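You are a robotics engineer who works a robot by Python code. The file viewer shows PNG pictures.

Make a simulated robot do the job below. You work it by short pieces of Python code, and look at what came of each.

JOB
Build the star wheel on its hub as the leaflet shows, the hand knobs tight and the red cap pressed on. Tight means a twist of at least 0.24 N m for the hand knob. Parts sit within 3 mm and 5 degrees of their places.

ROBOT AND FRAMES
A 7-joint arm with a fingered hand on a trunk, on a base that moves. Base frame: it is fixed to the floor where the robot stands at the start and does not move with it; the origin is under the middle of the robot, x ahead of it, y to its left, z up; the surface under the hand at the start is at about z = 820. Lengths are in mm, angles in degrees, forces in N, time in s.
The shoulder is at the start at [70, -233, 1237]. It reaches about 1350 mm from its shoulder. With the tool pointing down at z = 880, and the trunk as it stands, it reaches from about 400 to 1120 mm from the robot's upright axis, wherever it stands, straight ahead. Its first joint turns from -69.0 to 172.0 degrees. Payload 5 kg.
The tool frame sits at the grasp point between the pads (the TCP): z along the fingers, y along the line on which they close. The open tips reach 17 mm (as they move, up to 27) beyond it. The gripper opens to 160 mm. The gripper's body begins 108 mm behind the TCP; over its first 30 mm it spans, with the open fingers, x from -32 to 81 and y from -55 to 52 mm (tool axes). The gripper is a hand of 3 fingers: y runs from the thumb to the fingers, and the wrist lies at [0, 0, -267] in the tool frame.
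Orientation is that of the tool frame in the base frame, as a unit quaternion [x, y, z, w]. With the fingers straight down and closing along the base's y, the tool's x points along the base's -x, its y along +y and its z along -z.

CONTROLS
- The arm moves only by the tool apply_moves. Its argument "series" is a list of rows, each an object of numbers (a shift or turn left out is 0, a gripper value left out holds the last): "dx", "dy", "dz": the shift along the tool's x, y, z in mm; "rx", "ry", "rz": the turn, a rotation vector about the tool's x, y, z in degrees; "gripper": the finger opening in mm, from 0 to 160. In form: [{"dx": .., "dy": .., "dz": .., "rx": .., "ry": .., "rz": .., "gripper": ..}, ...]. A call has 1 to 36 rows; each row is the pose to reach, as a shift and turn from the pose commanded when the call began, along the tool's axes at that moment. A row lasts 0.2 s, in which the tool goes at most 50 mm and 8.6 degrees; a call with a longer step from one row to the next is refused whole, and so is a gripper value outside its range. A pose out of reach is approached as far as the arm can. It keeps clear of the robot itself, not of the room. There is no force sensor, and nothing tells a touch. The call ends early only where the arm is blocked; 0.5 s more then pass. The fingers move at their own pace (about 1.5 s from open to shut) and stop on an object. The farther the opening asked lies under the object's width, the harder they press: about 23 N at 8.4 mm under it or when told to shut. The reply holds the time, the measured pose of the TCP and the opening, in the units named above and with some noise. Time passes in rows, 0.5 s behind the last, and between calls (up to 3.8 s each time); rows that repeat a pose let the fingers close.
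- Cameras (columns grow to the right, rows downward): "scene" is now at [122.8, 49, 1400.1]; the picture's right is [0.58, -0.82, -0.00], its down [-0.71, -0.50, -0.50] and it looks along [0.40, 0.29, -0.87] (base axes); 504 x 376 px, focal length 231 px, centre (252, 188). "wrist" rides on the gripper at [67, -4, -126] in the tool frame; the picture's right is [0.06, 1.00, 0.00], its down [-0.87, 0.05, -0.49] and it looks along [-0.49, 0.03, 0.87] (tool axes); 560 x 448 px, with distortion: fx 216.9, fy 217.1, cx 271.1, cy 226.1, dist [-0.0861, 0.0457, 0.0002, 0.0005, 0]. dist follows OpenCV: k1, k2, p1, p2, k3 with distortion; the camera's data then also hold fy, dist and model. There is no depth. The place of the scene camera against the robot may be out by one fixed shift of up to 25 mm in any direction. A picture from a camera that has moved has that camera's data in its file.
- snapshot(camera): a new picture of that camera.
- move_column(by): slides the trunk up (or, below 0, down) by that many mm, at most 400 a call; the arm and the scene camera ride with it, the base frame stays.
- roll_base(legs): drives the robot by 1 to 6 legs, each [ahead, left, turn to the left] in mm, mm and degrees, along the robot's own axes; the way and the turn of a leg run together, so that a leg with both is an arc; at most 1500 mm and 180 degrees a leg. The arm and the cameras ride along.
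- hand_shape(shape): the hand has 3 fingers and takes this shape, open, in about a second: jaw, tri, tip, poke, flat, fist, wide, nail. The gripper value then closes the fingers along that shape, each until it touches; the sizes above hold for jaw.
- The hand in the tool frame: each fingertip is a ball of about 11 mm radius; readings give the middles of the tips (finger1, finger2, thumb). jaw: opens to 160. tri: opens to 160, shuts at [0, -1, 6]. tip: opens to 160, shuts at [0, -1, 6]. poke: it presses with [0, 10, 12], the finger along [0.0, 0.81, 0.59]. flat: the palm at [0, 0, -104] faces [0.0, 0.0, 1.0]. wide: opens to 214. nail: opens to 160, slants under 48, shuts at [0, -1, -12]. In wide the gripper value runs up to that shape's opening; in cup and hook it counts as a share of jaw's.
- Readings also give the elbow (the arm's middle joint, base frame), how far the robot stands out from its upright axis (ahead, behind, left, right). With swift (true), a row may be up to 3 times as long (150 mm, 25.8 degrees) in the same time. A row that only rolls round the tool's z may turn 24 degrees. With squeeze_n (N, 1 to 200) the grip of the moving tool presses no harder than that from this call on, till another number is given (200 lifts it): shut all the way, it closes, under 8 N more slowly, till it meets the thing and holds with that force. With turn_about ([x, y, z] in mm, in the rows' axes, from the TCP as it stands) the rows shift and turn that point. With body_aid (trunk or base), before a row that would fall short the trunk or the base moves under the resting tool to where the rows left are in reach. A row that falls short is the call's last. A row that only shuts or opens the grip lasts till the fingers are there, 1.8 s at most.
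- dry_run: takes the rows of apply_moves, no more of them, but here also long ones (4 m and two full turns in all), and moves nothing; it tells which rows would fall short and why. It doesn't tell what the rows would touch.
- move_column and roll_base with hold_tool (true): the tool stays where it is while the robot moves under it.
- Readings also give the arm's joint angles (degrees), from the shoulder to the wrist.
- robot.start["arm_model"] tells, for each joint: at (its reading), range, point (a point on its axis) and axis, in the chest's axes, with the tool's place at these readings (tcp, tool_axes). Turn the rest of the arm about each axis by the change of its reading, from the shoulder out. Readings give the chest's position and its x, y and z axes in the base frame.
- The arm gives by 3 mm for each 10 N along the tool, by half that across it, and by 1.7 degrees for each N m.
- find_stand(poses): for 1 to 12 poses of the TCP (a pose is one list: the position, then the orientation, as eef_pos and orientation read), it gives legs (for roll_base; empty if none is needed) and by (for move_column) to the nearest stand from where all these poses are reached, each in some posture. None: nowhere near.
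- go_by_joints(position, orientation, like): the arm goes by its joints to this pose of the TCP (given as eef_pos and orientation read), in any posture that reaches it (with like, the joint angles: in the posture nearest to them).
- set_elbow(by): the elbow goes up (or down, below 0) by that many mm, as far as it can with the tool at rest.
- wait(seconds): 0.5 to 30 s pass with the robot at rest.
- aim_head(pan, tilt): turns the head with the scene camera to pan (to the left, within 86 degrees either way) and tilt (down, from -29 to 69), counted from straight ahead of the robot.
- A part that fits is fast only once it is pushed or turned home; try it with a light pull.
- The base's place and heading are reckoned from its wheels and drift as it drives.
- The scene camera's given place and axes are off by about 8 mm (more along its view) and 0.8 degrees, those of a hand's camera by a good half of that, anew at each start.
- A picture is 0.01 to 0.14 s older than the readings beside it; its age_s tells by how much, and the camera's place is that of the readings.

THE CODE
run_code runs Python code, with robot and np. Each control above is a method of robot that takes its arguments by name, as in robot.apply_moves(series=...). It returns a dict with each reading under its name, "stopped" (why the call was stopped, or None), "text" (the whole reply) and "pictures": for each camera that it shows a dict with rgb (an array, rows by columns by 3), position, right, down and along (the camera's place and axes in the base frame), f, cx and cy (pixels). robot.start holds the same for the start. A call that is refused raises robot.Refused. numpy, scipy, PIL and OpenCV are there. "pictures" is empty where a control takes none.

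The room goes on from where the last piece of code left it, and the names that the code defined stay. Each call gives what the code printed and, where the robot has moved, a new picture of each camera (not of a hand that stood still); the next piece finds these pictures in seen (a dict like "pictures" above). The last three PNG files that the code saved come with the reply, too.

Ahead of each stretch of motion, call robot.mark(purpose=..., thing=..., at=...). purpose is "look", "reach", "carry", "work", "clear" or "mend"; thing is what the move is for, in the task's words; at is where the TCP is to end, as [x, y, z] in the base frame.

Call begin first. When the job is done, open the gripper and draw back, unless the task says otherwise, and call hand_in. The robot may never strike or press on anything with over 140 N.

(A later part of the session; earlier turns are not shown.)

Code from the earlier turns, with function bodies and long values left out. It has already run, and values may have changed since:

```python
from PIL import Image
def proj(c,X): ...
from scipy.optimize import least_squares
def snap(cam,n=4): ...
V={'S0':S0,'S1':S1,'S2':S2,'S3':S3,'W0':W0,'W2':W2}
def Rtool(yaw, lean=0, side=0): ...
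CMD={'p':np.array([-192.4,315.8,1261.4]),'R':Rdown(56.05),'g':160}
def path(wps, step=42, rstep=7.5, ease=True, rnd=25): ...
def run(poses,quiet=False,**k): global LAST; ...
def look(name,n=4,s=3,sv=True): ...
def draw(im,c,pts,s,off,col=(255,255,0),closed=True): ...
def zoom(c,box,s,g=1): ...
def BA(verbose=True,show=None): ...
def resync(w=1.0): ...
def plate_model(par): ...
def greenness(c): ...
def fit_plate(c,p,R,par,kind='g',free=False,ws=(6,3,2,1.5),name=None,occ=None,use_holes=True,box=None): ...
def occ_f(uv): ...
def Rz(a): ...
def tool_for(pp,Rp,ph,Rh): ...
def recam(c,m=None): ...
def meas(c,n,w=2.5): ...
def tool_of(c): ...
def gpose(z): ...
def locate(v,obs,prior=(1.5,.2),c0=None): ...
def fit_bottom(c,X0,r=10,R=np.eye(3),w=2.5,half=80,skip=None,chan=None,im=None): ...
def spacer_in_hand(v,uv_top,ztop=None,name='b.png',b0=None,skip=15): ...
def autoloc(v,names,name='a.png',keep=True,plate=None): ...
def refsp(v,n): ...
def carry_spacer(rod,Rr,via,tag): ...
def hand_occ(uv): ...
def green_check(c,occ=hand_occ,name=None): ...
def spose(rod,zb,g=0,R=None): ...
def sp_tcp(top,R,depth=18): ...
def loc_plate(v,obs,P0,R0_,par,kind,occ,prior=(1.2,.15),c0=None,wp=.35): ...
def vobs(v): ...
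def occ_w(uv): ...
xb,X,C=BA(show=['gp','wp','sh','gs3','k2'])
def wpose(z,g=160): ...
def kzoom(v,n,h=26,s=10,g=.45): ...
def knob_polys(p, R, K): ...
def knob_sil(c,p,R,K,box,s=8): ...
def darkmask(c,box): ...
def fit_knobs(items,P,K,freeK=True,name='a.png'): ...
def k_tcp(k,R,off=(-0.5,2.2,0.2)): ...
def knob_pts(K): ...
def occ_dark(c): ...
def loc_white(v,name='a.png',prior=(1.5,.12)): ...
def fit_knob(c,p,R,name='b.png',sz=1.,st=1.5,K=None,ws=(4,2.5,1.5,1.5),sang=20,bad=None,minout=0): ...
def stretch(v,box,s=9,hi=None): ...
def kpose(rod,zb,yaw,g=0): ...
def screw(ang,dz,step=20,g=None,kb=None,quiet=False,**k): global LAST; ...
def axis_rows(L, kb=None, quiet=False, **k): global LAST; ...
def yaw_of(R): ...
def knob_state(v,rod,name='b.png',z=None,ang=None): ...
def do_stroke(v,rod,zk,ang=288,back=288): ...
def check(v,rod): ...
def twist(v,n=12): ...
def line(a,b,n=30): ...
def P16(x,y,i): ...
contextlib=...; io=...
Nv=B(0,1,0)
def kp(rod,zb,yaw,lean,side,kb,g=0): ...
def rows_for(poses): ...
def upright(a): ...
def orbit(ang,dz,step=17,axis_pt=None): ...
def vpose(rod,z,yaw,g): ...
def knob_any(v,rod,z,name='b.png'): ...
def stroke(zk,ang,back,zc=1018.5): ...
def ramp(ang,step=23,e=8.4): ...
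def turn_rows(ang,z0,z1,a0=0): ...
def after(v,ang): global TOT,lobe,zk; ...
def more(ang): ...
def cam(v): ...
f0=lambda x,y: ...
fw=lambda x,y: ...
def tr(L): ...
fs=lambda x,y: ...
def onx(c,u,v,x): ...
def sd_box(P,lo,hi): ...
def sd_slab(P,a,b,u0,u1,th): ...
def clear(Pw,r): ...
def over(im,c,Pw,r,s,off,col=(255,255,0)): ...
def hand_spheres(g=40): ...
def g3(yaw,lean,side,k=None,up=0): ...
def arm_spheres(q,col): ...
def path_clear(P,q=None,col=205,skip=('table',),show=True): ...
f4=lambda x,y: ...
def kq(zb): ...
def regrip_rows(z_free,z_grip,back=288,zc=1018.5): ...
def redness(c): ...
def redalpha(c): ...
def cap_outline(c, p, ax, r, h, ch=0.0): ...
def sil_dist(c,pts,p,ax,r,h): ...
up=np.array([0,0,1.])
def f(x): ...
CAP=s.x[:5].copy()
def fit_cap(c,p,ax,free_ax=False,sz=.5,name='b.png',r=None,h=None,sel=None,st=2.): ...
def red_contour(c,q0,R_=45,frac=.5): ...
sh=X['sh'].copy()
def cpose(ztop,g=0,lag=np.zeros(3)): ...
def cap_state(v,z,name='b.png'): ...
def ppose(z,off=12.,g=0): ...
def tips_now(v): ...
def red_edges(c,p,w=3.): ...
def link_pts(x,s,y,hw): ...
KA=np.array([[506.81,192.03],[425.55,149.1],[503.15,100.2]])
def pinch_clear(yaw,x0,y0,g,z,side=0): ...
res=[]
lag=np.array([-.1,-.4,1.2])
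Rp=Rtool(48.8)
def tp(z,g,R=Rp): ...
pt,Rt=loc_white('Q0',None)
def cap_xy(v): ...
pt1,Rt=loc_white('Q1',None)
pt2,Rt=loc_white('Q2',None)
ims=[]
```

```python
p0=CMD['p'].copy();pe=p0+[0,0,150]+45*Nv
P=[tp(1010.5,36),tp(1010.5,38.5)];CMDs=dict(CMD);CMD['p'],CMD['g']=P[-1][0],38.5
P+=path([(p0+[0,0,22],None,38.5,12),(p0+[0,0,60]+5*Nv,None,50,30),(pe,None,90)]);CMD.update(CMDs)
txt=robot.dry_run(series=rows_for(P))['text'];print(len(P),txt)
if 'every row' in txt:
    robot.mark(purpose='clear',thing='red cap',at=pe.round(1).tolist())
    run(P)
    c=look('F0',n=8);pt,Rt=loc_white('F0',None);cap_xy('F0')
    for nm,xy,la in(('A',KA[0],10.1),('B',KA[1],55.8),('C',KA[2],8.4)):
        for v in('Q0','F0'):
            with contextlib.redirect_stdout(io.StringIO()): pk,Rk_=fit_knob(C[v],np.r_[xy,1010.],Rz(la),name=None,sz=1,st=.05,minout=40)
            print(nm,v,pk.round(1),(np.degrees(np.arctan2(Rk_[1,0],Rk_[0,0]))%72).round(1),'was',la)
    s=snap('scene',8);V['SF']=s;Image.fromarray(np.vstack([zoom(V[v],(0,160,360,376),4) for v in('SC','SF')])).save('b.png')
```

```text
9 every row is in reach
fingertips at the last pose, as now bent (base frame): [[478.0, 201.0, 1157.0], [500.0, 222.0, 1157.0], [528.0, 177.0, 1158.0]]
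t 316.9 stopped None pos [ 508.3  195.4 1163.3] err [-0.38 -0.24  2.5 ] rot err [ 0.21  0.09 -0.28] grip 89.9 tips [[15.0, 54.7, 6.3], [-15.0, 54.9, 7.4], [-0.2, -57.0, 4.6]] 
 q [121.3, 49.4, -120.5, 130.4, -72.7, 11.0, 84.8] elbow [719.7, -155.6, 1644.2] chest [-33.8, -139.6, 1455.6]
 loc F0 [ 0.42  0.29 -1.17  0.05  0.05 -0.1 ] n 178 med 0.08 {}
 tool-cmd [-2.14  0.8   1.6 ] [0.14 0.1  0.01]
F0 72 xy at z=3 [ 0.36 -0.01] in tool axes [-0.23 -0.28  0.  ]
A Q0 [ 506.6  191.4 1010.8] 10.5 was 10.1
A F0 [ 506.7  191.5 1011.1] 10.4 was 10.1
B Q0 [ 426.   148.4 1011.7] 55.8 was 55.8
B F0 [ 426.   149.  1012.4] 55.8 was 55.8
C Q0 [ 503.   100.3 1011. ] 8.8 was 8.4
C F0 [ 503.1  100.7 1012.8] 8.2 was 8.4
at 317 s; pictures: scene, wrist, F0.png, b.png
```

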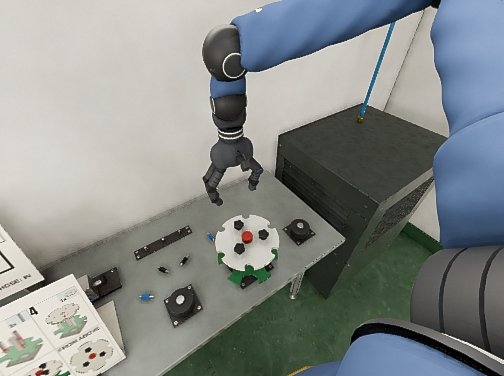

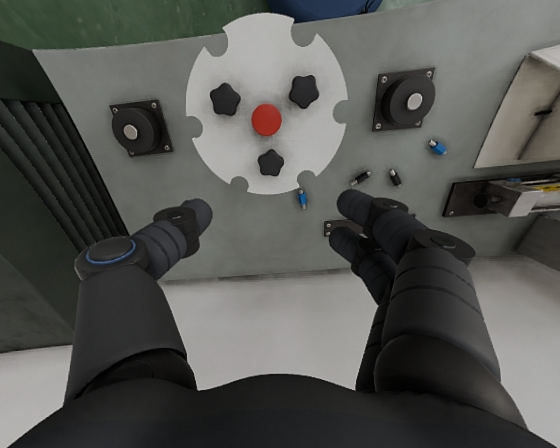

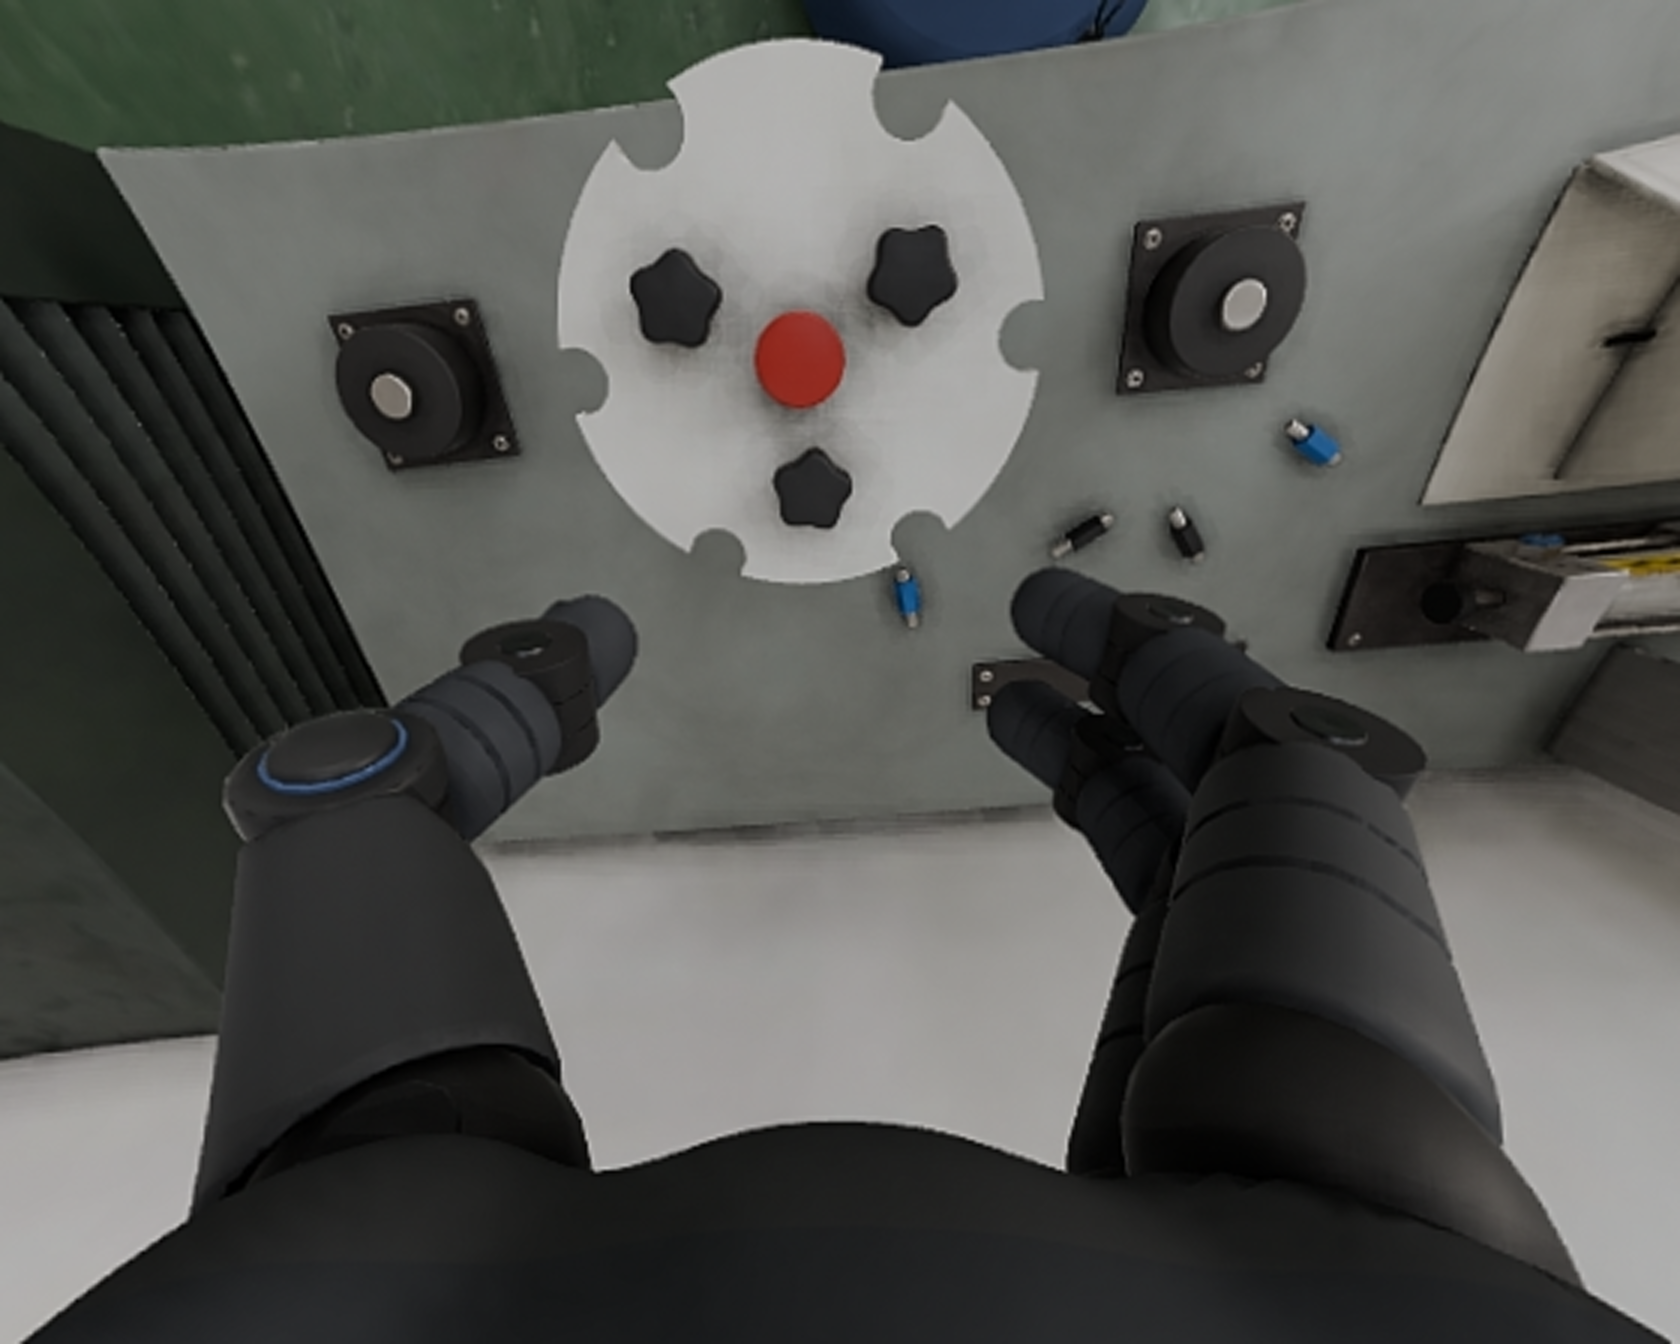

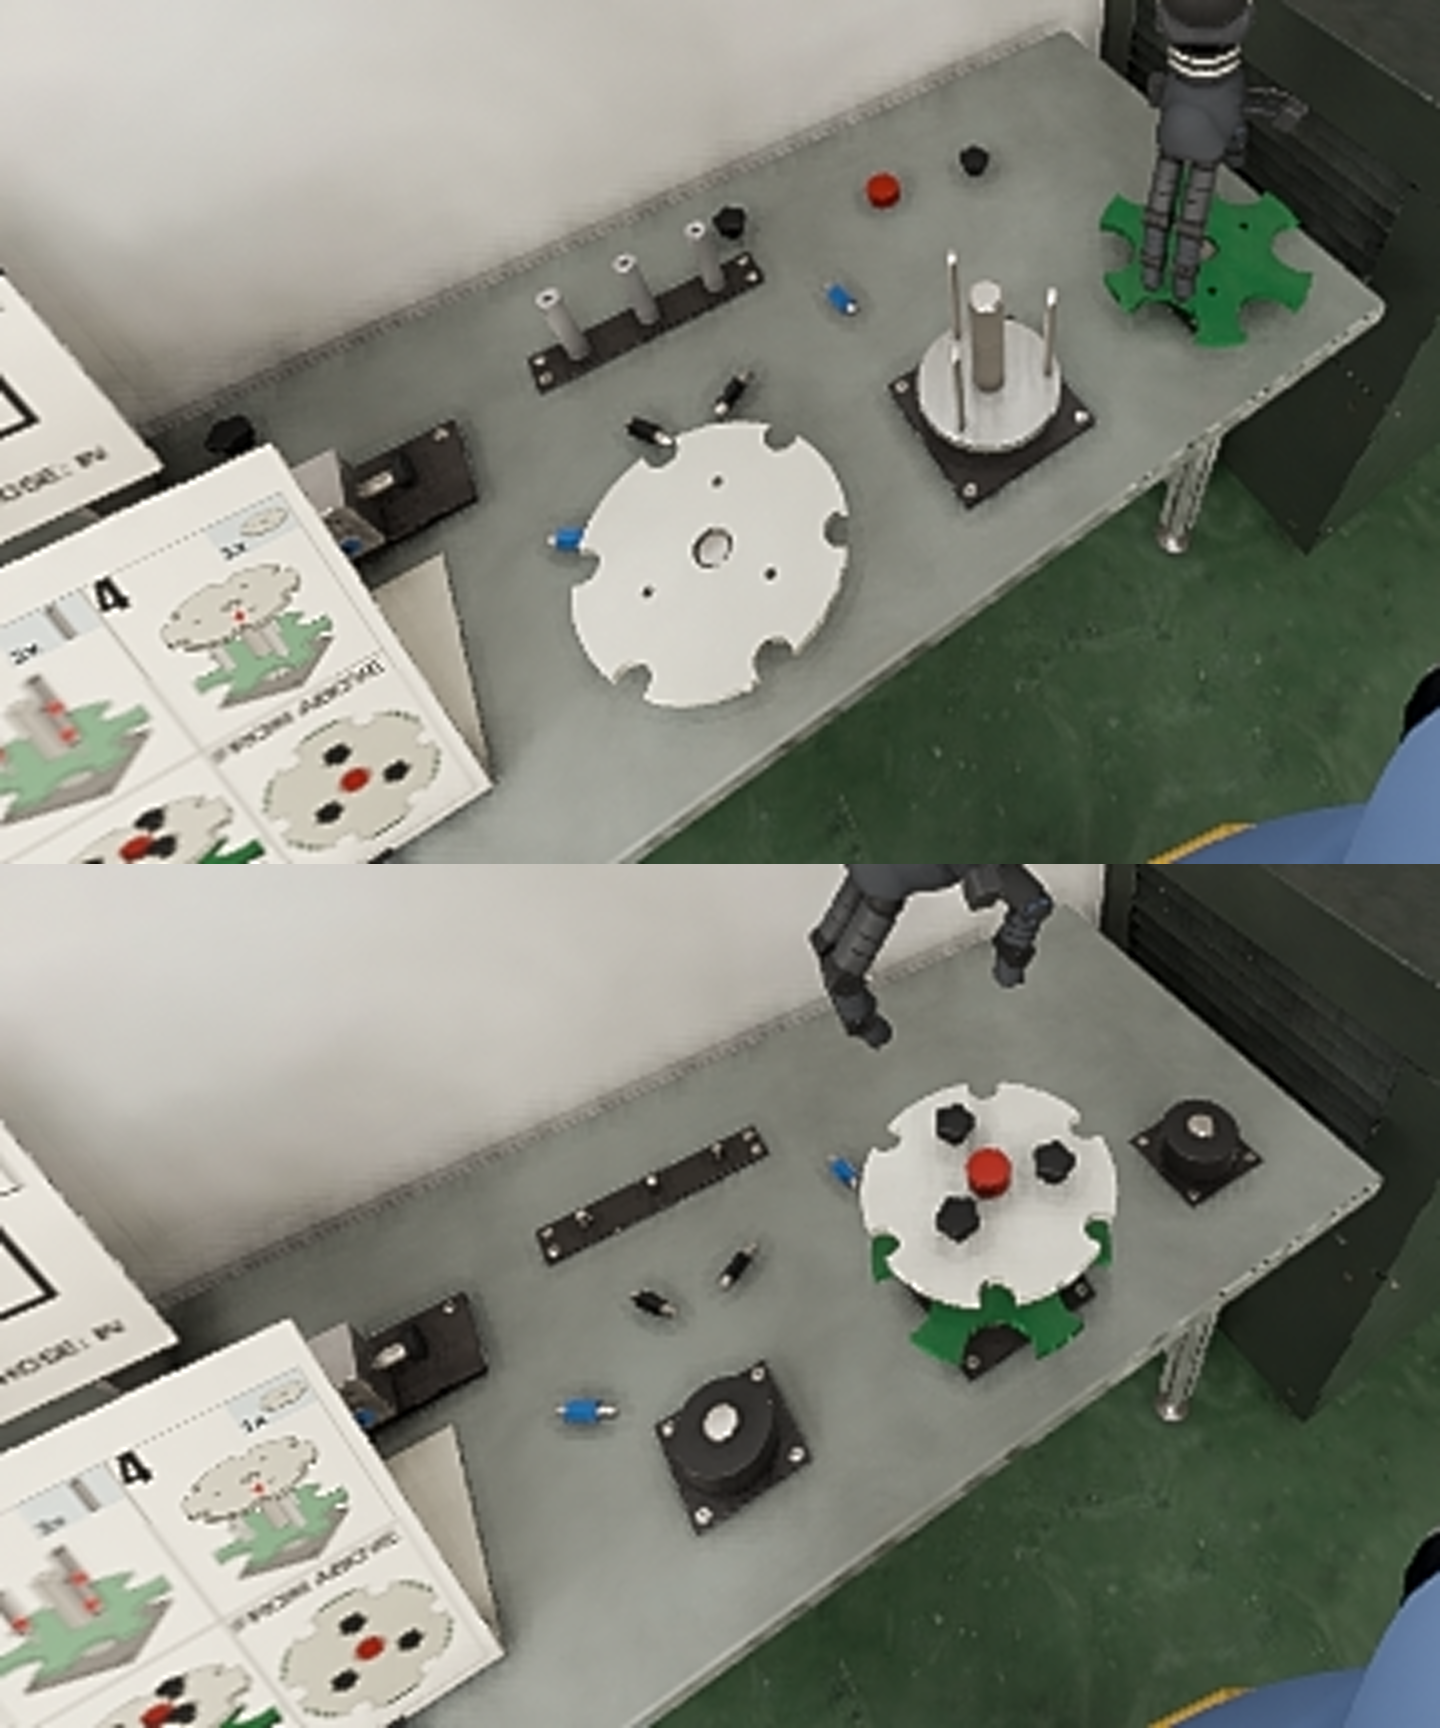

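Request:
hand_in()

```text
Handed in.
```

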